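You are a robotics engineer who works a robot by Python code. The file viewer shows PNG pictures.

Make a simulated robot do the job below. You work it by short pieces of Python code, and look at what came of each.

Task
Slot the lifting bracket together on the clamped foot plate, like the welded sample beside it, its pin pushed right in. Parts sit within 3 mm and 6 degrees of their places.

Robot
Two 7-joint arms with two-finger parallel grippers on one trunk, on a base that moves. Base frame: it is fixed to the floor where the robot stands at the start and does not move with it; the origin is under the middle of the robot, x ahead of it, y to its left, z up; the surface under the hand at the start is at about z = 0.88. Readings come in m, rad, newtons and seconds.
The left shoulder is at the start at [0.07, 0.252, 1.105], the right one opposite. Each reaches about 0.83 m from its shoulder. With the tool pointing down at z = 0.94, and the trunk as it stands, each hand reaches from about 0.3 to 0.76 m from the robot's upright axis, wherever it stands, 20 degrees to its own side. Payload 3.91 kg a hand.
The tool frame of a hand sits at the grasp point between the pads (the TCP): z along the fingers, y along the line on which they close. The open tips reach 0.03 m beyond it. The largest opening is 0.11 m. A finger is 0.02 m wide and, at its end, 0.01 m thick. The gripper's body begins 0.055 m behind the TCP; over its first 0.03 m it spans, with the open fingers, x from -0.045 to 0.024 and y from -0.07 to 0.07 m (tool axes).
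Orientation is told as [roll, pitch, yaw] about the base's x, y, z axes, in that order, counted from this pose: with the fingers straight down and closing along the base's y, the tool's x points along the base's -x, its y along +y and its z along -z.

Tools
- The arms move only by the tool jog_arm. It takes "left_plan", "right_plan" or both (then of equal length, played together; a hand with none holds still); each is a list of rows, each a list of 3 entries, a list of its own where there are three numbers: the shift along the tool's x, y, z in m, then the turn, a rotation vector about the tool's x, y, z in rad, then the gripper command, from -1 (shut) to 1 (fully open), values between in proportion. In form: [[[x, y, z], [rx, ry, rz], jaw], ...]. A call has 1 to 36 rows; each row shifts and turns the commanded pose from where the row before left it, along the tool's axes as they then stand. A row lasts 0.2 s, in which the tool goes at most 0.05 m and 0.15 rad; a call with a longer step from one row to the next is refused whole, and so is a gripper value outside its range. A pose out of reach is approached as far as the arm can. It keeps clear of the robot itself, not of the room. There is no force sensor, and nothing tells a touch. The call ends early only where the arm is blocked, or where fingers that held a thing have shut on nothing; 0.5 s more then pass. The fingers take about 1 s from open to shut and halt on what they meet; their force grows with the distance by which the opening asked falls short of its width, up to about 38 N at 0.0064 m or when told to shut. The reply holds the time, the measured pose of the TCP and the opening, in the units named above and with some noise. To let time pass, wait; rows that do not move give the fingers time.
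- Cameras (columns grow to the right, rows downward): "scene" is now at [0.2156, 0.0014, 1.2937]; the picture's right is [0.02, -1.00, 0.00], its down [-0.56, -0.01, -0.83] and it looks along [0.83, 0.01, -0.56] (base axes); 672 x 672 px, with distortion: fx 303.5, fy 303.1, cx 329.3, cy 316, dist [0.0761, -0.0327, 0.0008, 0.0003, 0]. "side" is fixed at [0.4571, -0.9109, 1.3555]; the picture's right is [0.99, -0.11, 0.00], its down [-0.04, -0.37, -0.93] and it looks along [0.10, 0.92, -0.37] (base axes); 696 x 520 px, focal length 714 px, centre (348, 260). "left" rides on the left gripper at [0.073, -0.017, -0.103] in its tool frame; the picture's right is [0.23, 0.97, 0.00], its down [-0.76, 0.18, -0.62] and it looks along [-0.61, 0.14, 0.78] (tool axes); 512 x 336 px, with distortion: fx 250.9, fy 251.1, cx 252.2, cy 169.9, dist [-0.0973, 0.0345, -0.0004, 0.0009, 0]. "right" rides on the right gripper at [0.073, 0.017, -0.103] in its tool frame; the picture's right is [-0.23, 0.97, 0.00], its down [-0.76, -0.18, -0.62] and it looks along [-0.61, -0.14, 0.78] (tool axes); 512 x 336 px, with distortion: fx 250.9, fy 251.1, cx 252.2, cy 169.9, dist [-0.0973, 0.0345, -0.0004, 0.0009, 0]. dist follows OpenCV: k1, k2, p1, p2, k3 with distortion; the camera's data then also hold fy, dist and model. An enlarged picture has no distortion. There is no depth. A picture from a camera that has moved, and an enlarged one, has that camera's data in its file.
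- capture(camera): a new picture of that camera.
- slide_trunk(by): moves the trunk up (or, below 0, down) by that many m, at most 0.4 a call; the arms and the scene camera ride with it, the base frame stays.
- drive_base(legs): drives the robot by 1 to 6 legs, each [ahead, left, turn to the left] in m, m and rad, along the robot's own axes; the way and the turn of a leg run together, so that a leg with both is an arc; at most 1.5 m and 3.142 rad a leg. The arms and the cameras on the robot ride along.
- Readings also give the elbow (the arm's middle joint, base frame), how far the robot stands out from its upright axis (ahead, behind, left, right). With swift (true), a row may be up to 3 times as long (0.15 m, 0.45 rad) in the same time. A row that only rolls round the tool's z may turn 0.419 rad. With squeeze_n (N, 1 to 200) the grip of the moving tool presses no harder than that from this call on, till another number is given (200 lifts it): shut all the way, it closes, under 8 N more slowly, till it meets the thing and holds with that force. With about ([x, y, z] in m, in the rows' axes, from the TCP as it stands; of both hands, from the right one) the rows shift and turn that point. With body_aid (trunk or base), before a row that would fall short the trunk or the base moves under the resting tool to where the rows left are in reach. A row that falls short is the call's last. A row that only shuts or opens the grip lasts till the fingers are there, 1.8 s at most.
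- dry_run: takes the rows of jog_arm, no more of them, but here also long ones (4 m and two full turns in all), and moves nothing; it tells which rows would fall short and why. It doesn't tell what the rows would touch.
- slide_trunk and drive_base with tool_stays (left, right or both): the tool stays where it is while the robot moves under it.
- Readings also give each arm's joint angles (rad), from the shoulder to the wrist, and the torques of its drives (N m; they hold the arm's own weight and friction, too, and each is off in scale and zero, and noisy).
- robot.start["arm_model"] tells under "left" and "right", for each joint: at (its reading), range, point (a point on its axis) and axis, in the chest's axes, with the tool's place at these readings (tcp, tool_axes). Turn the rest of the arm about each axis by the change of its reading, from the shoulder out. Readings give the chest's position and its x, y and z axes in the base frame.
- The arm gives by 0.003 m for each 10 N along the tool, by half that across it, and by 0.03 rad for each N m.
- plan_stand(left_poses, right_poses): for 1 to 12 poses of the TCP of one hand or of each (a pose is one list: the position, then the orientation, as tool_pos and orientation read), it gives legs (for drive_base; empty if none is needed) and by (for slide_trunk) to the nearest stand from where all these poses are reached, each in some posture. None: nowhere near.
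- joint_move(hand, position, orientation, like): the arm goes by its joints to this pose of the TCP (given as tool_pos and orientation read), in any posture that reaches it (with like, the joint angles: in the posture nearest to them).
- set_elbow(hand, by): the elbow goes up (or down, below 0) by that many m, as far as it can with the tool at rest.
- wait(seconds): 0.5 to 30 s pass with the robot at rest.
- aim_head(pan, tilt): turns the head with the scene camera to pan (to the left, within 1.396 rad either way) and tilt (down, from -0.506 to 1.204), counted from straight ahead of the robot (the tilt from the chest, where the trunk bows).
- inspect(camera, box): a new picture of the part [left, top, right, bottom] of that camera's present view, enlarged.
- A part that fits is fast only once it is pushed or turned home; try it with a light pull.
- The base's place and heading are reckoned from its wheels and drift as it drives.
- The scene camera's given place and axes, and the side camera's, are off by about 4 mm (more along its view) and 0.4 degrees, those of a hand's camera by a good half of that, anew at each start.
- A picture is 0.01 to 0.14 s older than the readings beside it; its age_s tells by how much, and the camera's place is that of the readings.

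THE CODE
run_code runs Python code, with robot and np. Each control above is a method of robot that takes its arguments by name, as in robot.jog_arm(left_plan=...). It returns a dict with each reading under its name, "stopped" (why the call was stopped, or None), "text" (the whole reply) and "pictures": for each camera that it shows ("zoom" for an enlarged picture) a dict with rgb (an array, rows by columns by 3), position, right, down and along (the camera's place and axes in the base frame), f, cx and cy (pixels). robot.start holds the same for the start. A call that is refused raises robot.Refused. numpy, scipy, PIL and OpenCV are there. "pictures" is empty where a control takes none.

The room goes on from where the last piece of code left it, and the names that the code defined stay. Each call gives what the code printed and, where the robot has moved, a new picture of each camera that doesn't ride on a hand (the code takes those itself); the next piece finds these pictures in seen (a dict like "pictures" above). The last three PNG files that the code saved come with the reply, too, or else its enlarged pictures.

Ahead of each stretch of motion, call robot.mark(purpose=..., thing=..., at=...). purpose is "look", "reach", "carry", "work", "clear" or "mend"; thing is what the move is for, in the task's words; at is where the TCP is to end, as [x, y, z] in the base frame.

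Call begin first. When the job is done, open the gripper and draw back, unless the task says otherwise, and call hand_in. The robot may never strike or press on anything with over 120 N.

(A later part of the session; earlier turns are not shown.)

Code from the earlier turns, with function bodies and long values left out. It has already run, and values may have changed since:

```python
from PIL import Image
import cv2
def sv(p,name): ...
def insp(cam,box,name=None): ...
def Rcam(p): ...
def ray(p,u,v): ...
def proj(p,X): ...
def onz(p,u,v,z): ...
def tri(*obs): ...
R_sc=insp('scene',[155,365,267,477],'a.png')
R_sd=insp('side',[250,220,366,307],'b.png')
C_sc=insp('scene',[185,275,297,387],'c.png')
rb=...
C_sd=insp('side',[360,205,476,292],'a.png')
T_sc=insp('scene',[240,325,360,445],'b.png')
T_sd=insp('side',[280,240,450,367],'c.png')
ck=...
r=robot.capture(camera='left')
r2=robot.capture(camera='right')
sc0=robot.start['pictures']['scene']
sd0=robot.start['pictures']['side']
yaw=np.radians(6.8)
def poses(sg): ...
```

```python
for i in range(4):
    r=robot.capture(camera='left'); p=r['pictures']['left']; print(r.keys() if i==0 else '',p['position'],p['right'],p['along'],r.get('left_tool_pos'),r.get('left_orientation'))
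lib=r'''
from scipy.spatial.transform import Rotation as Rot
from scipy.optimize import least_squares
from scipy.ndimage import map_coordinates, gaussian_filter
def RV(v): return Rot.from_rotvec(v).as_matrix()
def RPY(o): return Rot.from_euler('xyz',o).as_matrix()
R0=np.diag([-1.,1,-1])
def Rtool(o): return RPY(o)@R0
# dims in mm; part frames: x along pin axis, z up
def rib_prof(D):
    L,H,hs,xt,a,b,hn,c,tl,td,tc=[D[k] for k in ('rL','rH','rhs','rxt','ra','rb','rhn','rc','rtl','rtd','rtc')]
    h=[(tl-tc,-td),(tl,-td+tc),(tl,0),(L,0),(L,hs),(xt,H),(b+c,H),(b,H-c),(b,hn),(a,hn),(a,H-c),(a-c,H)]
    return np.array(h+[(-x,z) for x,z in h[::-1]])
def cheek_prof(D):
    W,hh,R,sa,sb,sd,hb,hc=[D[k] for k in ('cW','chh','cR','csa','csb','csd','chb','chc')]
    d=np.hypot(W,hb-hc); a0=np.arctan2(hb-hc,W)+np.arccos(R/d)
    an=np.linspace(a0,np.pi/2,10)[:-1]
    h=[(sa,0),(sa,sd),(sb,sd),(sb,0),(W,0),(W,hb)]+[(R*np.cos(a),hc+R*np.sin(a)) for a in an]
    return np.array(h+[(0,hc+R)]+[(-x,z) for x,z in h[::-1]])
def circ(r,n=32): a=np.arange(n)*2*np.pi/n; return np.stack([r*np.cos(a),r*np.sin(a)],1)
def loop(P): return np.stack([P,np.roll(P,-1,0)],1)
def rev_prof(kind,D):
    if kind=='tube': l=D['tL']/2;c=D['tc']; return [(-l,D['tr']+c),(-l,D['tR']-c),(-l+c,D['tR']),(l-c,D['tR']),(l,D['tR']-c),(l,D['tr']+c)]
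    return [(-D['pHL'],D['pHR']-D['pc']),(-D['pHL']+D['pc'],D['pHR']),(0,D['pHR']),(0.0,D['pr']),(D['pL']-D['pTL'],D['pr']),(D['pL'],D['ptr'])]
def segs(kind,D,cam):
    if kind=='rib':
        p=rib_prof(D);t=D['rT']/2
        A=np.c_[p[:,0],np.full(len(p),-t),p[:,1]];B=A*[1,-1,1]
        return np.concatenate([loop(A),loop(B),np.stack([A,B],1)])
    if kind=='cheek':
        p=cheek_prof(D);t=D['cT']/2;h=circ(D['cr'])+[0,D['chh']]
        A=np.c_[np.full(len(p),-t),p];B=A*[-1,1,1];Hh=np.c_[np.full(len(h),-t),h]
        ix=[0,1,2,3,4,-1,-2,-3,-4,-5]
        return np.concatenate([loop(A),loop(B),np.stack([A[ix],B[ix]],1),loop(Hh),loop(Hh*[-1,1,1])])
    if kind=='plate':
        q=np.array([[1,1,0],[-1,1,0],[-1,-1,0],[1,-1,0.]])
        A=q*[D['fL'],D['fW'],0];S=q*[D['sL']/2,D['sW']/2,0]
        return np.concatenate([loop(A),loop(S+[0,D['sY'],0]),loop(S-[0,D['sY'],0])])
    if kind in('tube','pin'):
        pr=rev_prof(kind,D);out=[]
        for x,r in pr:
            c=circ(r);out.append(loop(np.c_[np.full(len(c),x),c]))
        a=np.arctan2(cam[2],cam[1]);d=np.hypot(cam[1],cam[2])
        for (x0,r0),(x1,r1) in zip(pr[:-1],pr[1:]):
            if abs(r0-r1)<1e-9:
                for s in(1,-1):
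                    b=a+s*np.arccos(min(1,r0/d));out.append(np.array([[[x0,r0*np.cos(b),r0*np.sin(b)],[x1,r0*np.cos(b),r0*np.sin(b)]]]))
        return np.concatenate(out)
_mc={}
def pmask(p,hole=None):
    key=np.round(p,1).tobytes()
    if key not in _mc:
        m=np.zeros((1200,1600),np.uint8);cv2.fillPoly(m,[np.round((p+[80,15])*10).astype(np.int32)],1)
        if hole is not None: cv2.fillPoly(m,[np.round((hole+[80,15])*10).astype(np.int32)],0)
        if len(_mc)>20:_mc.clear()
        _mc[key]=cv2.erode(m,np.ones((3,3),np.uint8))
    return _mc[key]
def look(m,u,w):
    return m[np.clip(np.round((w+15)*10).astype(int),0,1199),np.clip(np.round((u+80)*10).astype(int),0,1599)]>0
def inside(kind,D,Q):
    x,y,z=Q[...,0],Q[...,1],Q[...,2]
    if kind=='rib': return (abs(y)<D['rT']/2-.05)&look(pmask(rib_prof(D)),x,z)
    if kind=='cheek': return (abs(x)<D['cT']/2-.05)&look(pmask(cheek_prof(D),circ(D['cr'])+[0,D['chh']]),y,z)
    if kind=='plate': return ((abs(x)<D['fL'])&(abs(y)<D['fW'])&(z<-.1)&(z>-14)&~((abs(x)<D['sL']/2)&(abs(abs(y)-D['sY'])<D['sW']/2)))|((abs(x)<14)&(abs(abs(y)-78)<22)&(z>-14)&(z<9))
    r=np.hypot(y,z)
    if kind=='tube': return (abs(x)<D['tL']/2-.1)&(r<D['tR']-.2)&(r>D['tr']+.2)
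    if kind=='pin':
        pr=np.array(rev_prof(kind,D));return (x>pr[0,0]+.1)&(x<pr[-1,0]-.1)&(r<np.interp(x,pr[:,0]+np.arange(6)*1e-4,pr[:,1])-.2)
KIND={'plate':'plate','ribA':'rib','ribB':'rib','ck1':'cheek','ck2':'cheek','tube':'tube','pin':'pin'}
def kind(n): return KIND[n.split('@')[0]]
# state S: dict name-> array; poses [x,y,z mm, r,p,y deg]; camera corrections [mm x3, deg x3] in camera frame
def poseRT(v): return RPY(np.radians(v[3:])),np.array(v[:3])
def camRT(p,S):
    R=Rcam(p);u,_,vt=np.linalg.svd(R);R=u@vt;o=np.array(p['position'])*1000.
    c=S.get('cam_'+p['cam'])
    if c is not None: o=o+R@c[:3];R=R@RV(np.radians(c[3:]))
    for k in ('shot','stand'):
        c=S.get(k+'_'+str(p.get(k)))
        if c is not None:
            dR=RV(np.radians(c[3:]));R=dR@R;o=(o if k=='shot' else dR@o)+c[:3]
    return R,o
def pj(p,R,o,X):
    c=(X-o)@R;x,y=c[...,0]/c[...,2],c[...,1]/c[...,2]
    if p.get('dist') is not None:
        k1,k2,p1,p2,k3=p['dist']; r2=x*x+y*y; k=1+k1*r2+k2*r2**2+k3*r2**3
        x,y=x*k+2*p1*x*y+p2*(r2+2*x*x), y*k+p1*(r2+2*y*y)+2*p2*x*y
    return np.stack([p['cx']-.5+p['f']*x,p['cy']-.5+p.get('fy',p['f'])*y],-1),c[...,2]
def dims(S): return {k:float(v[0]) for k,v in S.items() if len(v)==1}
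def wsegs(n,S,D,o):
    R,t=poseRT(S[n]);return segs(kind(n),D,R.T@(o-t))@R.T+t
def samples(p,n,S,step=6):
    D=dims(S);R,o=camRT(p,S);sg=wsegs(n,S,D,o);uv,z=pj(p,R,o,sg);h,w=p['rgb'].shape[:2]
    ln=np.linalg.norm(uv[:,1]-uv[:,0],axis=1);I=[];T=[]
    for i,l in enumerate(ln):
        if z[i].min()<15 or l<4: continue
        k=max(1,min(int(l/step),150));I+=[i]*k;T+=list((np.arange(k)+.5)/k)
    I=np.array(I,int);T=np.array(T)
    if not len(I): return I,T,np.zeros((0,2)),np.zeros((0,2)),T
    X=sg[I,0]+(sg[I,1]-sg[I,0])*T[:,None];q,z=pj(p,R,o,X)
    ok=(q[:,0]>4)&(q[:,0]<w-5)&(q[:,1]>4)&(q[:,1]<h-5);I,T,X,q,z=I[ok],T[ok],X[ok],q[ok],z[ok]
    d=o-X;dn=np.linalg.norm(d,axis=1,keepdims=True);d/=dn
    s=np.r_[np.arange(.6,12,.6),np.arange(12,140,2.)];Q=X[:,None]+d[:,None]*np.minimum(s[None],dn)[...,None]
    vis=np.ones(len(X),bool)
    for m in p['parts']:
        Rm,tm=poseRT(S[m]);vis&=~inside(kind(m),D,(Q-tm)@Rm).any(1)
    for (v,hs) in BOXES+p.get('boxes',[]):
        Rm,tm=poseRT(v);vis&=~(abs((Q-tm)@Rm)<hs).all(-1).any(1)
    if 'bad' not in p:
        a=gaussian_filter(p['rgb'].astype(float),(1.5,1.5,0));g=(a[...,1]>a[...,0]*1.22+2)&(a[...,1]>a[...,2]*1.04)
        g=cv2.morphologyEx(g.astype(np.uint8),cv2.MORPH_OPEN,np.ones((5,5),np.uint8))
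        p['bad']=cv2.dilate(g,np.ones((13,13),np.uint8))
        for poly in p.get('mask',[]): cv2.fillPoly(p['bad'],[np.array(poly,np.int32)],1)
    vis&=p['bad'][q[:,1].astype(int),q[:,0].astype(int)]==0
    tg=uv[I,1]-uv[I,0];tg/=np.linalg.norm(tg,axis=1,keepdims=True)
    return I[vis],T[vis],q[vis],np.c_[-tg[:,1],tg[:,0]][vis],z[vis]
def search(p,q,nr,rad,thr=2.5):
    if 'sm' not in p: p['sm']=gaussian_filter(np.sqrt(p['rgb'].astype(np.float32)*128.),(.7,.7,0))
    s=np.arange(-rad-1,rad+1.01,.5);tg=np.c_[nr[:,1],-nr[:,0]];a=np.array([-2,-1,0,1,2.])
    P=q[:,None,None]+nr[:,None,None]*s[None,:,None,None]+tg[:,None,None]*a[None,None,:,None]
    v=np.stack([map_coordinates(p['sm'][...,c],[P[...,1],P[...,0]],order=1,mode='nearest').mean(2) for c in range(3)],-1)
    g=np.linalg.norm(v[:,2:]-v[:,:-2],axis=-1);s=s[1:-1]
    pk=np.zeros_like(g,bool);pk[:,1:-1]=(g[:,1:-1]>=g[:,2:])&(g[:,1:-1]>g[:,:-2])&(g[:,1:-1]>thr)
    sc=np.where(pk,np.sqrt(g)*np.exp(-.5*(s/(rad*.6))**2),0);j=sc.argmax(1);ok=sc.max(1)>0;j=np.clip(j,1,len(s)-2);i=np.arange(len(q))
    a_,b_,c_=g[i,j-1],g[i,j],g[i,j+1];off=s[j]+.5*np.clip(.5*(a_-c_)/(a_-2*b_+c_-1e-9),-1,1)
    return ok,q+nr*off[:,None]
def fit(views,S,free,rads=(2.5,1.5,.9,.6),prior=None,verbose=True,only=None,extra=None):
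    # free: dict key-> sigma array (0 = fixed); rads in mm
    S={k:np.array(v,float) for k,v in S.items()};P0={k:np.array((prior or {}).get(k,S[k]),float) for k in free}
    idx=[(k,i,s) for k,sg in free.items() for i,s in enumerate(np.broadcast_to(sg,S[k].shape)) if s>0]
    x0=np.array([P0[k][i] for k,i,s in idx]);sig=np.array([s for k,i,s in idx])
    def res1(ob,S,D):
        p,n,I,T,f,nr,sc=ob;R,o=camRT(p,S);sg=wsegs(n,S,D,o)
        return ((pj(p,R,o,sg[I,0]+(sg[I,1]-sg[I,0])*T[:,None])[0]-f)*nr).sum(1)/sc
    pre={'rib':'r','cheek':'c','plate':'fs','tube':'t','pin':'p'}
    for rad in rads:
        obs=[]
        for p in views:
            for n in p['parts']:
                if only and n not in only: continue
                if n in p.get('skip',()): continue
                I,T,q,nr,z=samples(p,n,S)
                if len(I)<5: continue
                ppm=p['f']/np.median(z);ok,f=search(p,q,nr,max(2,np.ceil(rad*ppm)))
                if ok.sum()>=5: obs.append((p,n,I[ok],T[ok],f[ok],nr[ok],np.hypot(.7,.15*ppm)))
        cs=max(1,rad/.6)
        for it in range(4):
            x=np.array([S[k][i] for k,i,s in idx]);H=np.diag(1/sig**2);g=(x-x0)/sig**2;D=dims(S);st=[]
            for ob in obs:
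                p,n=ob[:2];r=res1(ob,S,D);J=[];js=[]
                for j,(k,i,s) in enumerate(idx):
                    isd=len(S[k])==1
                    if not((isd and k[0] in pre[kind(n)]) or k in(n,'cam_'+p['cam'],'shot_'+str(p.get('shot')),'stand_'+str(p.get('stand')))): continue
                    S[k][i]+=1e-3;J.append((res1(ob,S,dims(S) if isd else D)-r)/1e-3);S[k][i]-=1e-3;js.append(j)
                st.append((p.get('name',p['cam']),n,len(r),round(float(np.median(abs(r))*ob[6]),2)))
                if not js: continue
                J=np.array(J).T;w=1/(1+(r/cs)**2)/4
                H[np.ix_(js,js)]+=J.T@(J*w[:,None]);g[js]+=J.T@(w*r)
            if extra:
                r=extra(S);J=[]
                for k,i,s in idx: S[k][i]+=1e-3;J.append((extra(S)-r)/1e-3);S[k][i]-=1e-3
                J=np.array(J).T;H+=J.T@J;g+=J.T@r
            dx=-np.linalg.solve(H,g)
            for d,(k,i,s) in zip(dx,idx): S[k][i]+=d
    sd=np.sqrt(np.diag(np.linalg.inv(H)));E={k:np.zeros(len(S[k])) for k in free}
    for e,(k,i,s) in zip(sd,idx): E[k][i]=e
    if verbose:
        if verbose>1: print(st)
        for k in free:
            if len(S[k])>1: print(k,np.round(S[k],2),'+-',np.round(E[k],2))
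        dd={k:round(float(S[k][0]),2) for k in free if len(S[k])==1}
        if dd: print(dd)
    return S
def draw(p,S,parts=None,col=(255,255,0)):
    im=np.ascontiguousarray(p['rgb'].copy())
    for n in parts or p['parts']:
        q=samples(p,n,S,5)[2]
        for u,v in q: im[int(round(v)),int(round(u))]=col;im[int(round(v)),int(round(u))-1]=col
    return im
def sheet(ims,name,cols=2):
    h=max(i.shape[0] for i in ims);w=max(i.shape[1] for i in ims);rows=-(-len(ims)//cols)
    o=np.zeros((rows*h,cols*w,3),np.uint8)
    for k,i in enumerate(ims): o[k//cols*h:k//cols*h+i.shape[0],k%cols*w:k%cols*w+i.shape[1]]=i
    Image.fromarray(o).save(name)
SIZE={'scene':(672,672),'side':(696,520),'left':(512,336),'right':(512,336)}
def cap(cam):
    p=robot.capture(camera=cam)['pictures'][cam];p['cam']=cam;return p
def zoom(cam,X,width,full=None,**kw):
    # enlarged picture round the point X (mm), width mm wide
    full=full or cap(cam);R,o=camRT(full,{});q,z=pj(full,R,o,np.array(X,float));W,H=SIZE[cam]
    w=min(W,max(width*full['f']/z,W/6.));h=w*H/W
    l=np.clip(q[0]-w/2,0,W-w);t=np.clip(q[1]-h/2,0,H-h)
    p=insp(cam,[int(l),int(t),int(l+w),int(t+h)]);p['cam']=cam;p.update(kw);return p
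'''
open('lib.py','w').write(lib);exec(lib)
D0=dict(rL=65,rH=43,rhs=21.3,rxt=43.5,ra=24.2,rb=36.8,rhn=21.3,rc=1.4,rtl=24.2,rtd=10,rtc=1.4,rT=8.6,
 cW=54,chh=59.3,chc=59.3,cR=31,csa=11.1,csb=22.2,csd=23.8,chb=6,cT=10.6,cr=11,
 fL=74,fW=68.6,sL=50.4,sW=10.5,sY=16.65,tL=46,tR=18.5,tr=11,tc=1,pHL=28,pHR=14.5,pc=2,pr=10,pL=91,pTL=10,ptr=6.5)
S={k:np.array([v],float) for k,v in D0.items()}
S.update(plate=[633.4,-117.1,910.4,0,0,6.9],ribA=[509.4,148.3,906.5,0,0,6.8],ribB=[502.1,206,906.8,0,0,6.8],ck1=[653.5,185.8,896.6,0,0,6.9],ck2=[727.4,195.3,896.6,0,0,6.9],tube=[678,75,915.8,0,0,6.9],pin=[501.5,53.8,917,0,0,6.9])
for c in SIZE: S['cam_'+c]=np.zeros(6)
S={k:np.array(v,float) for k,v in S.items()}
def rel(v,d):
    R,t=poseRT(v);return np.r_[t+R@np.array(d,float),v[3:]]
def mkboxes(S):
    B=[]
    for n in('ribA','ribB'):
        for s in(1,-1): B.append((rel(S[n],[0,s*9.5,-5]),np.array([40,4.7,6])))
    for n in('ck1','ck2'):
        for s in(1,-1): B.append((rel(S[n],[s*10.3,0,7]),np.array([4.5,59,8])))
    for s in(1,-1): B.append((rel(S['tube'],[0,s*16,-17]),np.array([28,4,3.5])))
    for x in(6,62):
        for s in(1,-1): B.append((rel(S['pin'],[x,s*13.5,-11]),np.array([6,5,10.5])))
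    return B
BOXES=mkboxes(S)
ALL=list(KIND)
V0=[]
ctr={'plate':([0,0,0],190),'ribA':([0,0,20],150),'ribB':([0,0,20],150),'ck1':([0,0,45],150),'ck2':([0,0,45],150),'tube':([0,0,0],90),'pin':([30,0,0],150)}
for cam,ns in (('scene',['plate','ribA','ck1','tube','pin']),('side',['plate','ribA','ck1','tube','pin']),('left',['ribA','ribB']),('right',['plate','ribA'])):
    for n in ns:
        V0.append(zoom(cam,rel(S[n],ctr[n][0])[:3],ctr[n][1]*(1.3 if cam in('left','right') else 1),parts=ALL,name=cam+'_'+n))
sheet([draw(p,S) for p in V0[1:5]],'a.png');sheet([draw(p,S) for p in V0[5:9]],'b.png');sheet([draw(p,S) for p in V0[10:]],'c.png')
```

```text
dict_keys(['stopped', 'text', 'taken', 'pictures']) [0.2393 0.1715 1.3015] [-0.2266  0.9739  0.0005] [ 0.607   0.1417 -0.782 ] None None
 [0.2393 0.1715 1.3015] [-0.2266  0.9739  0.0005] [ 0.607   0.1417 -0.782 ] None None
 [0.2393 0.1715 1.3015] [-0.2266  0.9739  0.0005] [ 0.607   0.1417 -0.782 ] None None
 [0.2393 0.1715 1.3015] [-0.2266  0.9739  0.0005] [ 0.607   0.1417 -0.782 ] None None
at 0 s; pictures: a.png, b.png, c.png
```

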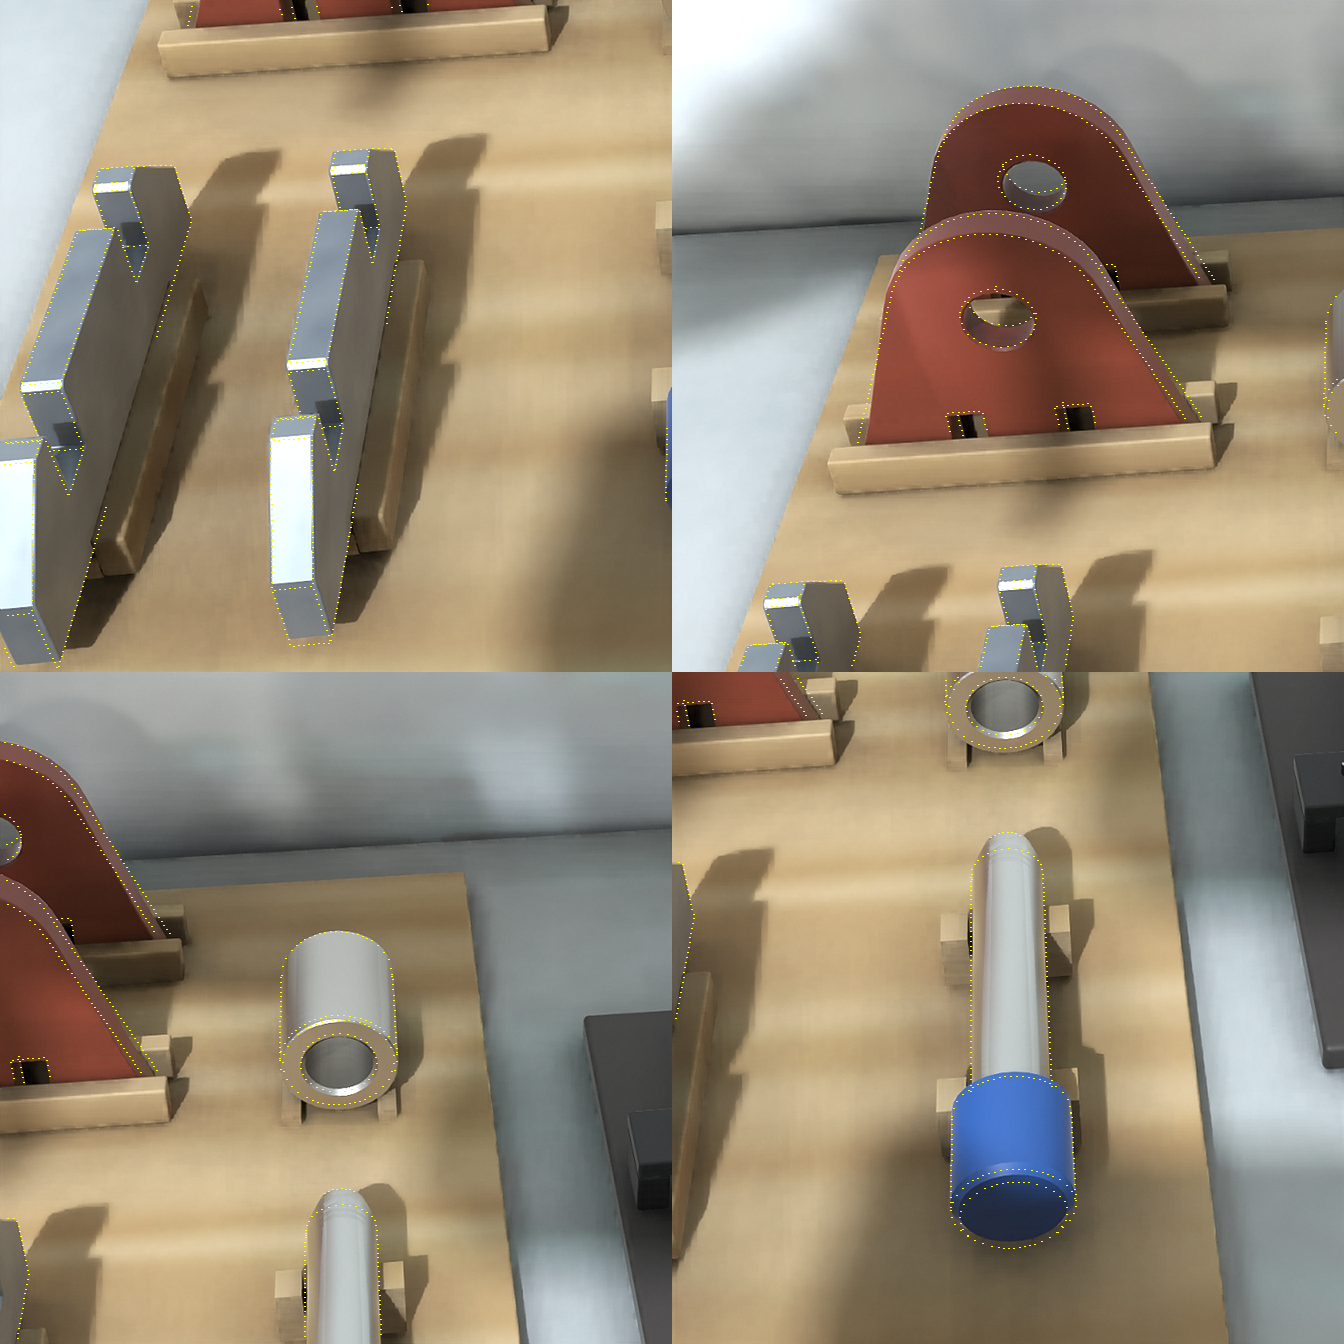

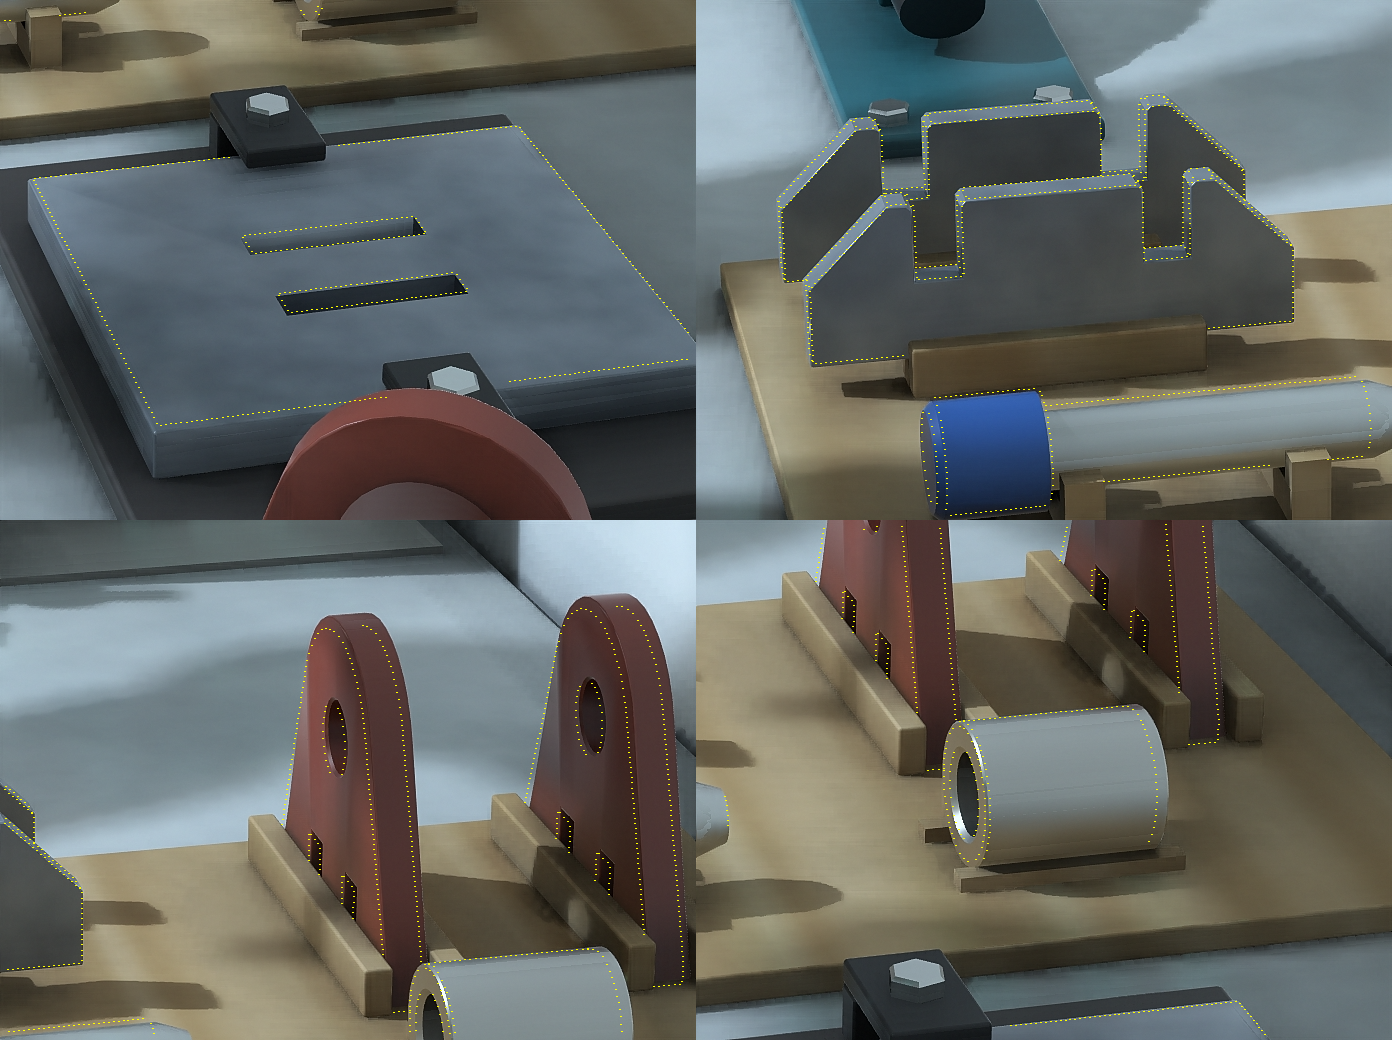

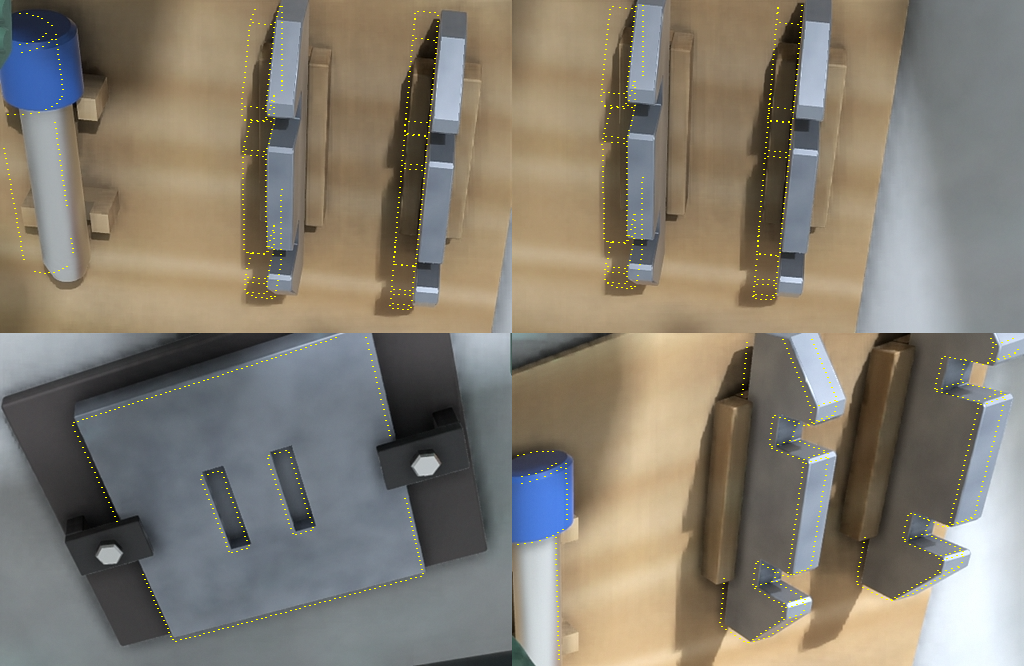

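```python
import time
t0=time.time()
S['cam_left']=np.array([0,0,0,0,-np.degrees(24/V0[10]['f']),0.])
S['cR'][0]=32.5;S['cW'][0]=52;S['tL'][0]=47.5;S['cT'][0]=11
CP={'cam_scene':[4,4,6,.4,.4,.4],'cam_side':[4,4,6,.4,.4,.4],'cam_left':[2.3,2.3,3,.23,.23,.23],'cam_right':[2.3,2.3,3,.23,.23,.23]}
Z={k:np.zeros(6) for k in CP}
fr={**CP,**{n:[5,5,5,0,0,2] for n in ALL}}
S1=fit(V0,S,fr,rads=(3,2.5),prior=Z,verbose=False)
fr.update({k:2. for k in D0 if k not in('rtl','rtd','rtc','chh')})
fr.update({n:[5,5,5,.3,.3,2] for n in ALL});fr['plate']=[5,5,5,0,0,2];fr['tube'][3]=0;fr['pin'][3]=0
for n in('ribA','ribB'): fr[n][4]=0;fr[n][3]=1
for n in('ck1','ck2'): fr[n][3]=0;fr[n][4]=1
S1=fit(V0,S1,fr,rads=(2,1.5,1,.7,.6),prior=Z,verbose=2)
print(time.time()-t0)
sheet([draw(p,S1) for p in V0[1:5]],'a.png');sheet([draw(p,S1) for p in V0[6:10]],'b.png');sheet([draw(p,S1) for p in V0[10:]],'c.png')
```

```text
[('scene_plate', 'plate', 337, 0.26), ('scene_ribA', 'ribA', 339, 0.33), ('scene_ribA', 'ribB', 301, 0.35), ('scene_ribA', 'ck1', 9, 0.33), ('scene_ribA', 'pin', 19, 0.1), ('scene_ck1', 'ribA', 101, 0.23), ('scene_ck1', 'ribB', 92, 0.32), ('scene_ck1', 'ck1', 207, 0.33), ('scene_ck1', 'ck2', 170, 0.27), ('scene_ck1', 'tube', 34, 0.73), ('scene_tube', 'ribA', 22, 0.29), ('scene_tube', 'ck1', 79, 0.25), ('scene_tube', 'ck2', 93, 0.2), ('scene_tube', 'tube', 153, 0.36), ('scene_tube', 'pin', 56, 0.35), ('scene_pin', 'ribA', 27, 0.14), ('scene_pin', 'ck1', 21, 0.25), ('scene_pin', 'tube', 88, 0.41), ('scene_pin', 'pin', 191, 0.25), ('side_plate', 'plate', 326, 0.44), ('side_plate', 'tube', 10, 0.26), ('side_plate', 'pin', 7, 0.05), ('side_ribA', 'ribA', 336, 0.35), ('side_ribA', 'ribB', 274, 0.41), ('side_ribA', 'pin', 160, 0.09), ('side_ck1', 'ribA', 59, 0.23), ('side_ck1', 'ribB', 19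, 0.2), ('side_ck1', 'ck1', 188, 0.27), ('side_ck1', 'ck2', 189, 0.23), ('side_ck1', 'tube', 109, 0.22), ('side_ck1', 'pin', 25, 0.16), ('side_tube', 'plate', 49, 0.09), ('side_tube', 'ck1', 100, 0.35), ('side_tube', 'ck2', 88, 0.12), ('side_tube', 'tube', 168, 0.26), ('side_tube', 'pin', 9, 0.03), ('side_pin', 'plate', 39, 0.25), ('side_pin', 'ribA', 296, 0.33), ('side_pin', 'ribB', 30, 0.45), ('side_pin', 'pin', 180, 0.1), ('left_ribA', 'ribA', 179, 0.25), ('left_ribA', 'ribB', 208, 0.34), ('left_ribA', 'pin', 94, 0.22), ('left_ribB', 'ribA', 173, 0.19), ('left_ribB', 'ribB', 207, 0.36), ('right_plate', 'plate', 211, 0.11), ('right_ribA', 'ribA', 210, 0.28), ('right_ribA', 'ribB', 197, 0.24), ('right_ribA', 'pin', 57, 0.2)]
cam_scene [-1.72  0.79 -6.4   0.07  0.03  0.23] +- [1.27 1.22 1.56 0.05 0.1  0.07]
cam_side [-4.18 -5.58 10.21 -0.31  0.24  0.21] +- [2.21 1.51 2.94 0.04 0.11 0.05]
cam_left [-3.94  0.82  0.23 -0.05 -0.01  0.01] +- [1.37 1.35 1.54 0.11 0.1  0.1 ]
cam_right [-2.2   0.95 -1.71  0.01  0.2  -0.11] +- [1.3  1.29 1.46 0.08 0.09 0.1 ]
plate [ 631.09 -116.27  910.98    0.      0.      6.55] +- [1.34 1.32 1.37 0.   0.   0.12]
ribA [510.37 153.43 903.54   0.16   0.     6.66] +- [1.29 1.25 1.39 0.09 0.   0.12]
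ribB [503.55 212.28 903.51  -0.01   0.     6.67] +- [1.33 1.31 1.39 0.1  0.   0.12]
ck1 [655.52 190.21 894.42   0.     0.05   6.66] +- [1.44 1.36 1.35 0.   0.1  0.14]
ck2 [729.3  198.74 894.41   0.     0.02   6.55] +- [1.54 1.43 1.35 0.   0.1  0.14]
tube [678.56  77.29 914.31   0.    -0.18   6.39] +- [1.41 1.3  1.37 0.   0.13 0.17]
pin [501.55  56.83 915.08   0.     0.01   6.61] +- [1.25 1.19 1.37 0.   0.06 0.13]
{'rL': 65.2, 'rH': 43.15, 'rhs': 21.38, 'rxt': 43.93, 'ra': 24.3, 'rb': 37.1, 'rhn': 21.38, 'rc': 1.47, 'rT': 9.59, 'cW': 51.83, 'chc': 59.03, 'cR': 33.52, 'csa': 11.17, 'csb': 22.25, 'csd': 23.34, 'chb': 5.74, 'cT': 11.42, 'cr': 10.64, 'fL': 74.28, 'fW': 69.1, 'sL': 50.23, 'sW': 10.5, 'sY': 16.78, 'tL': 47.94, 'tR': 18.63, 'tr': 12.3, 'tc': 0.1, 'pHL': 27.76, 'pHR': 14.86, 'pc': 2.02, 'pr': 9.78, 'pL': 91.16, 'pTL': 7.39, 'ptr': 6.87}
8.425203323364258
at 0 s; pictures: a.png, b.png, c.png
```

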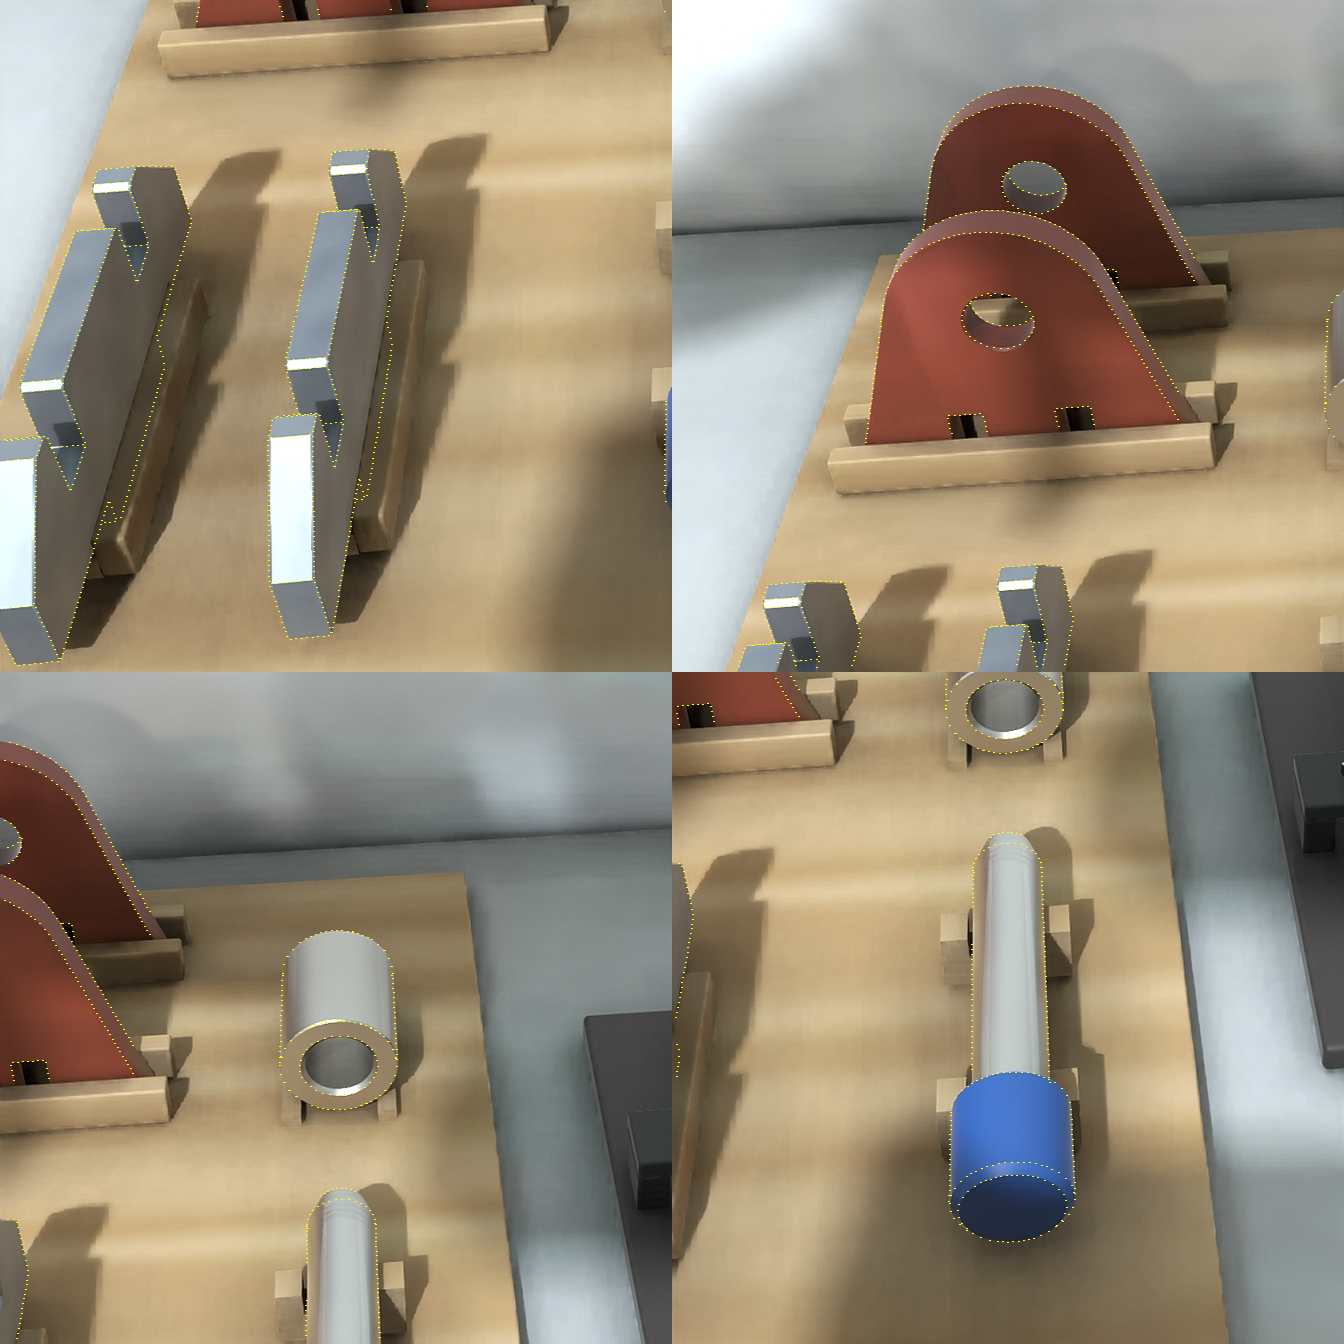

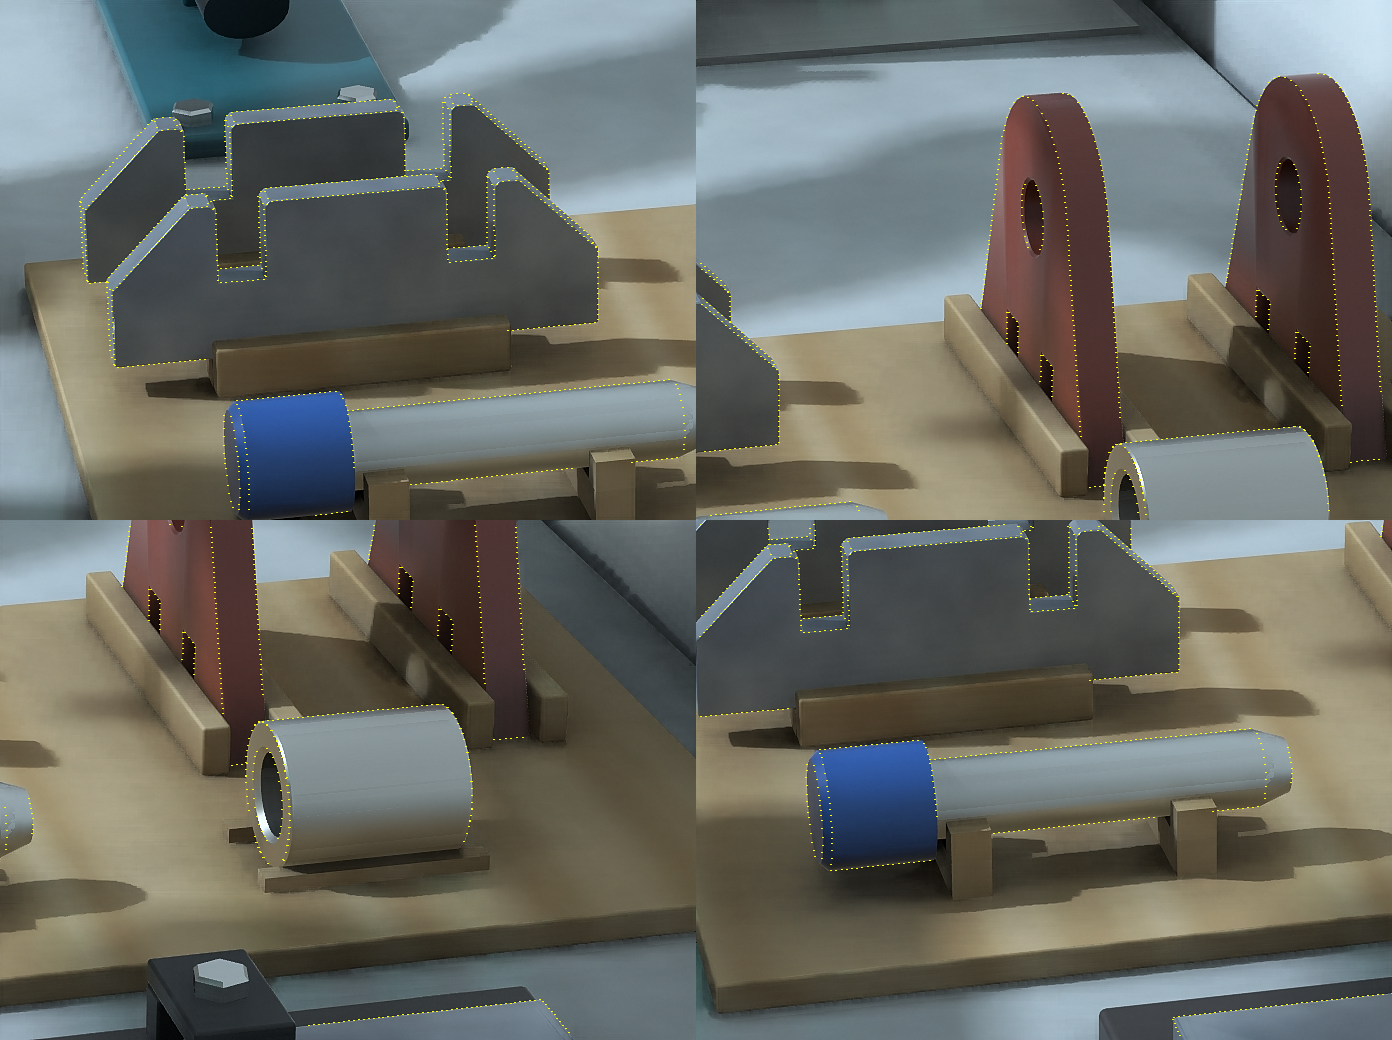

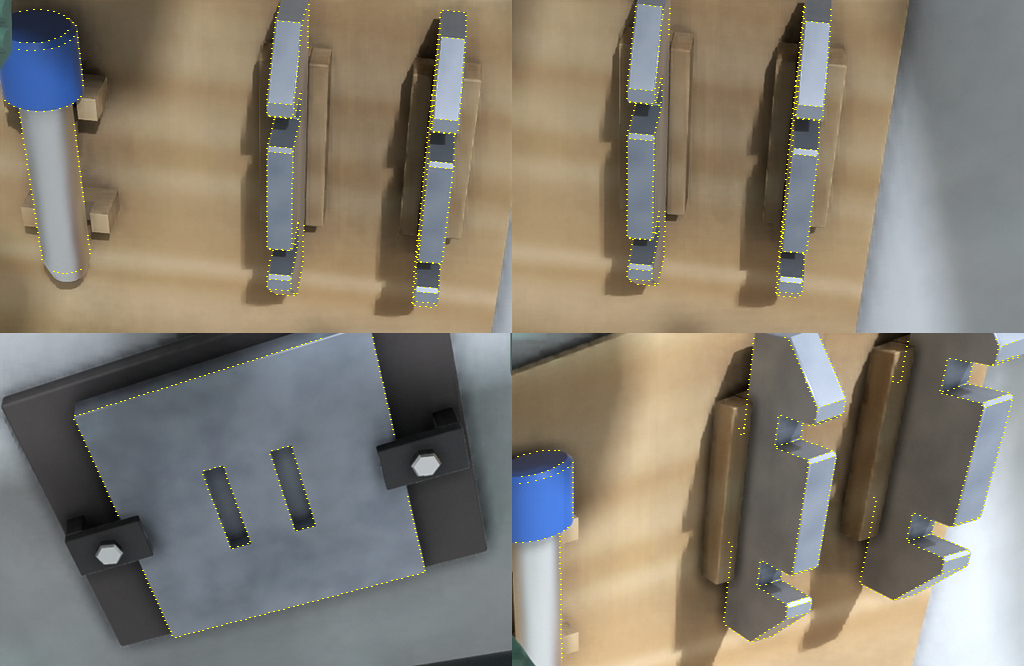

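```python
S=S1;BOXES=mkboxes(S)
print('wall mark',tri((sc0,372,163),(sd0,591,103)))
mv=r'''
def Rz(deg): return Rtool([0,0,np.radians(deg)])
def jaw(mm): return float(np.clip(mm/55.-1,-1,1))
def torows(p0,R0_,pts):
    rows=[];p,R=np.array(p0,float),R0_
    for q,Q,j in pts:
        rows.append([(R.T@(np.array(q)-p)/1000).tolist(),Rot.from_matrix(R.T@Q).as_rotvec().tolist(),jaw(j)]);p,R=np.array(q,float),Q
    return rows
'''
exec(mv)
p0=np.array(robot.start['left_tool_pos'])*1000
for off in ([75,-150],[100,-150],[125,-150]):
  o=np.r_[off,0]
  for sg in(1,-1):
    y=6.6;c=y+sg*90
    way=[([510,153,1020],y),([510,153,950],y),([510,153,1000],y),([633,-133,1000],y),([633,-133,955],y),([633,-133,1030],y),([729,199,1050],c),([729,199,985],c),([729,199,1020],c),([700,50,1050],c),([662,-113,1060],c),([662,-113,1000],c),([662,-113,1060],c),([678,77,1000],y),([678,77,936],y),([631,-116,1060],y),([488,55,937],y),([490,-133,992],y),([580,-122,992],y)]
    r=robot.dry_run(left_plan=torows(p0,Rz(0),[(np.array(q)-o,Rz(a),40) for q,a in way]))
    print(off,sg,r['text'][:600])
rp=cap('right');print(rp['position']-np.array(robot.start['right_tool_pos']))
```

```text
wall mark (array([ 0.848 , -0.0668,  1.2111]), [2.0, 2.0])
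[75, -150] 1 every row is in reach
[75, -150] -1 every row is in reach
[100, -150] 1 every row is in reach
[100, -150] -1 every row is in reach
[125, -150] 1 every row is in reach
[125, -150] -1 every row is in reach
[-0.0724  0.0187  0.1023]
at 0 s; pictures: scene, side
```

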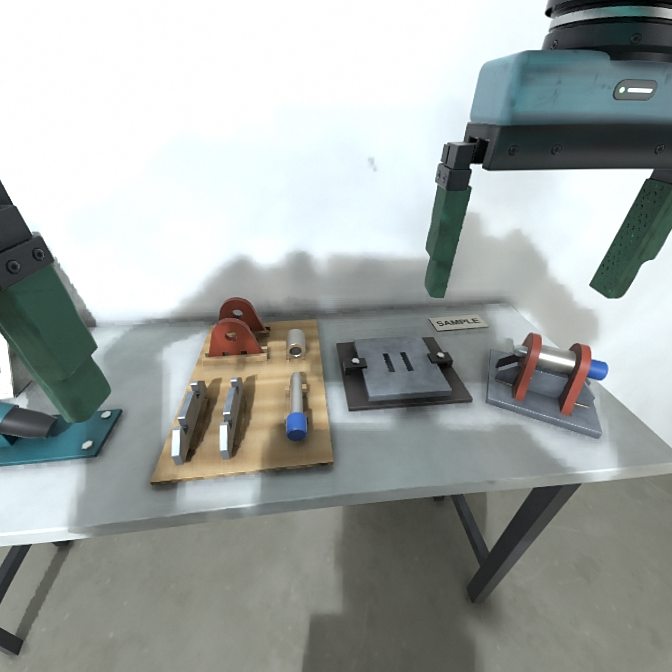

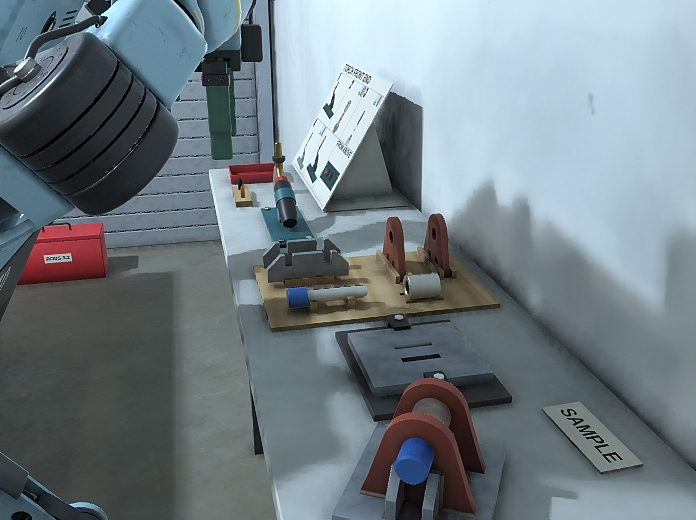

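```python
robot.mark(purpose='reach',thing='first rib of the lifting bracket',at=[0.389,0.017,1.199])
r=robot.drive_base(legs=[[0.075,-0.17,0.0]])
print(r['text']);last=r
```

```text
t: 2.2
left_tool_pos: [0.3859, 0.0266, 1.1992]
left_orientation: [0.0, 0.0, -0.002]
left_gripper_width: 0.1101
left_joint angles: [2.642, 0.763, -1.206, 2.066, 2.34, -1.967, 1.543]
left_joint torques: [8.11, -2.99, 5.35, -3.55, 0.14, 0.05, 0.1]
left_elbow: [0.3596, 0.2998, 1.251]
right_tool_pos: [0.4835, -0.291, 1.2113]
right_orientation: [0.0, 0.0, -0.002]
right_gripper_width: 0.1099
right_joint angles: [2.576, 0.517, -1.272, 1.698, -1.026, 2.011, -1.768]
right_joint torques: [13.9, -0.34, 4.77, -2.15, 0.07, -0.08, 0.04]
right_elbow: [0.4042, -0.5529, 1.2559]
trunk travel left (down, up): [-0.369, 0.145]
robot x, y, heading: [0.0718, -0.1605, -0.003]
stands out: [0.457, 0.302, 0.535, 0.463]
chest position: [0.1262, -0.1612, 1.1148]
chest axes: [[0.8711, -0.0018, -0.491], [0.0018, 1.0, -0.0006], [0.491, -0.0004, 0.8711]]
head pan, tilt: [0.017, 0.593]
at 2 s; pictures: scene, side
```

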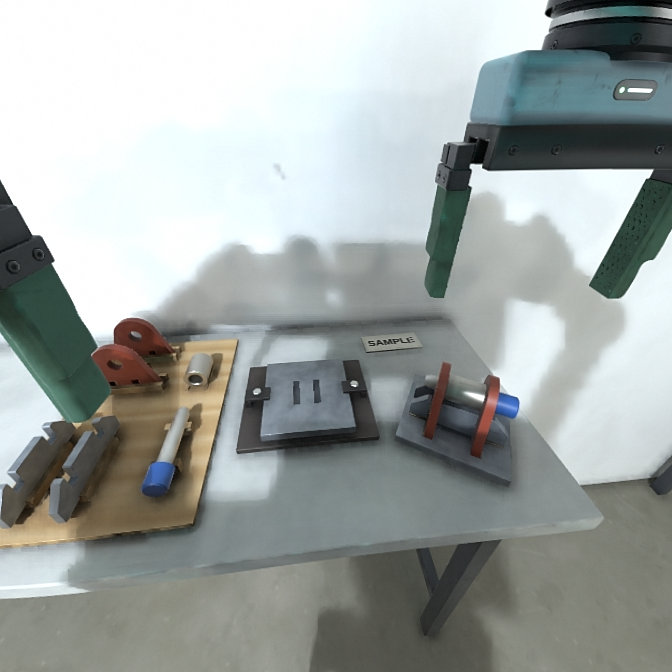

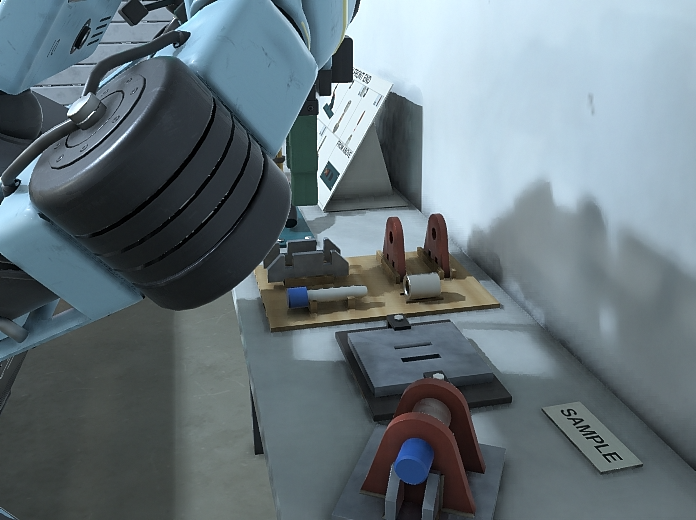

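```python
for p in V0:
    if p['cam']!='side': p['stand']=0;p['shot']=p['cam']+'0'
V1=[]
for cam,ns in (('scene',['plate','ribA','ck1','tube','pin']),('left',['ribA','pin','plate']),('right',['plate'])):
    for n in ns:
        V1.append(zoom(cam,rel(S[n],ctr[n][0])[:3],ctr[n][1]*(1.3 if cam in('left','right') else 1.1),parts=ALL,name=cam+'_'+n,shot=cam+'1'))
S['stand_0']=np.zeros(6)
sheet([draw(p,S) for p in V1[:4]],'a.png');sheet([draw(p,S) for p in V1[5:]],'b.png')
for c in('left','right'):
    p=cap(c);print(c,Rtool(last[c+'_orientation']).T@(p['position']-np.array(last[c+'_tool_pos'])))
```

```text
left [ 0.0712 -0.016  -0.1008]
right [ 0.0724  0.017  -0.1015]
at 2 s; pictures: a.png, b.png
```

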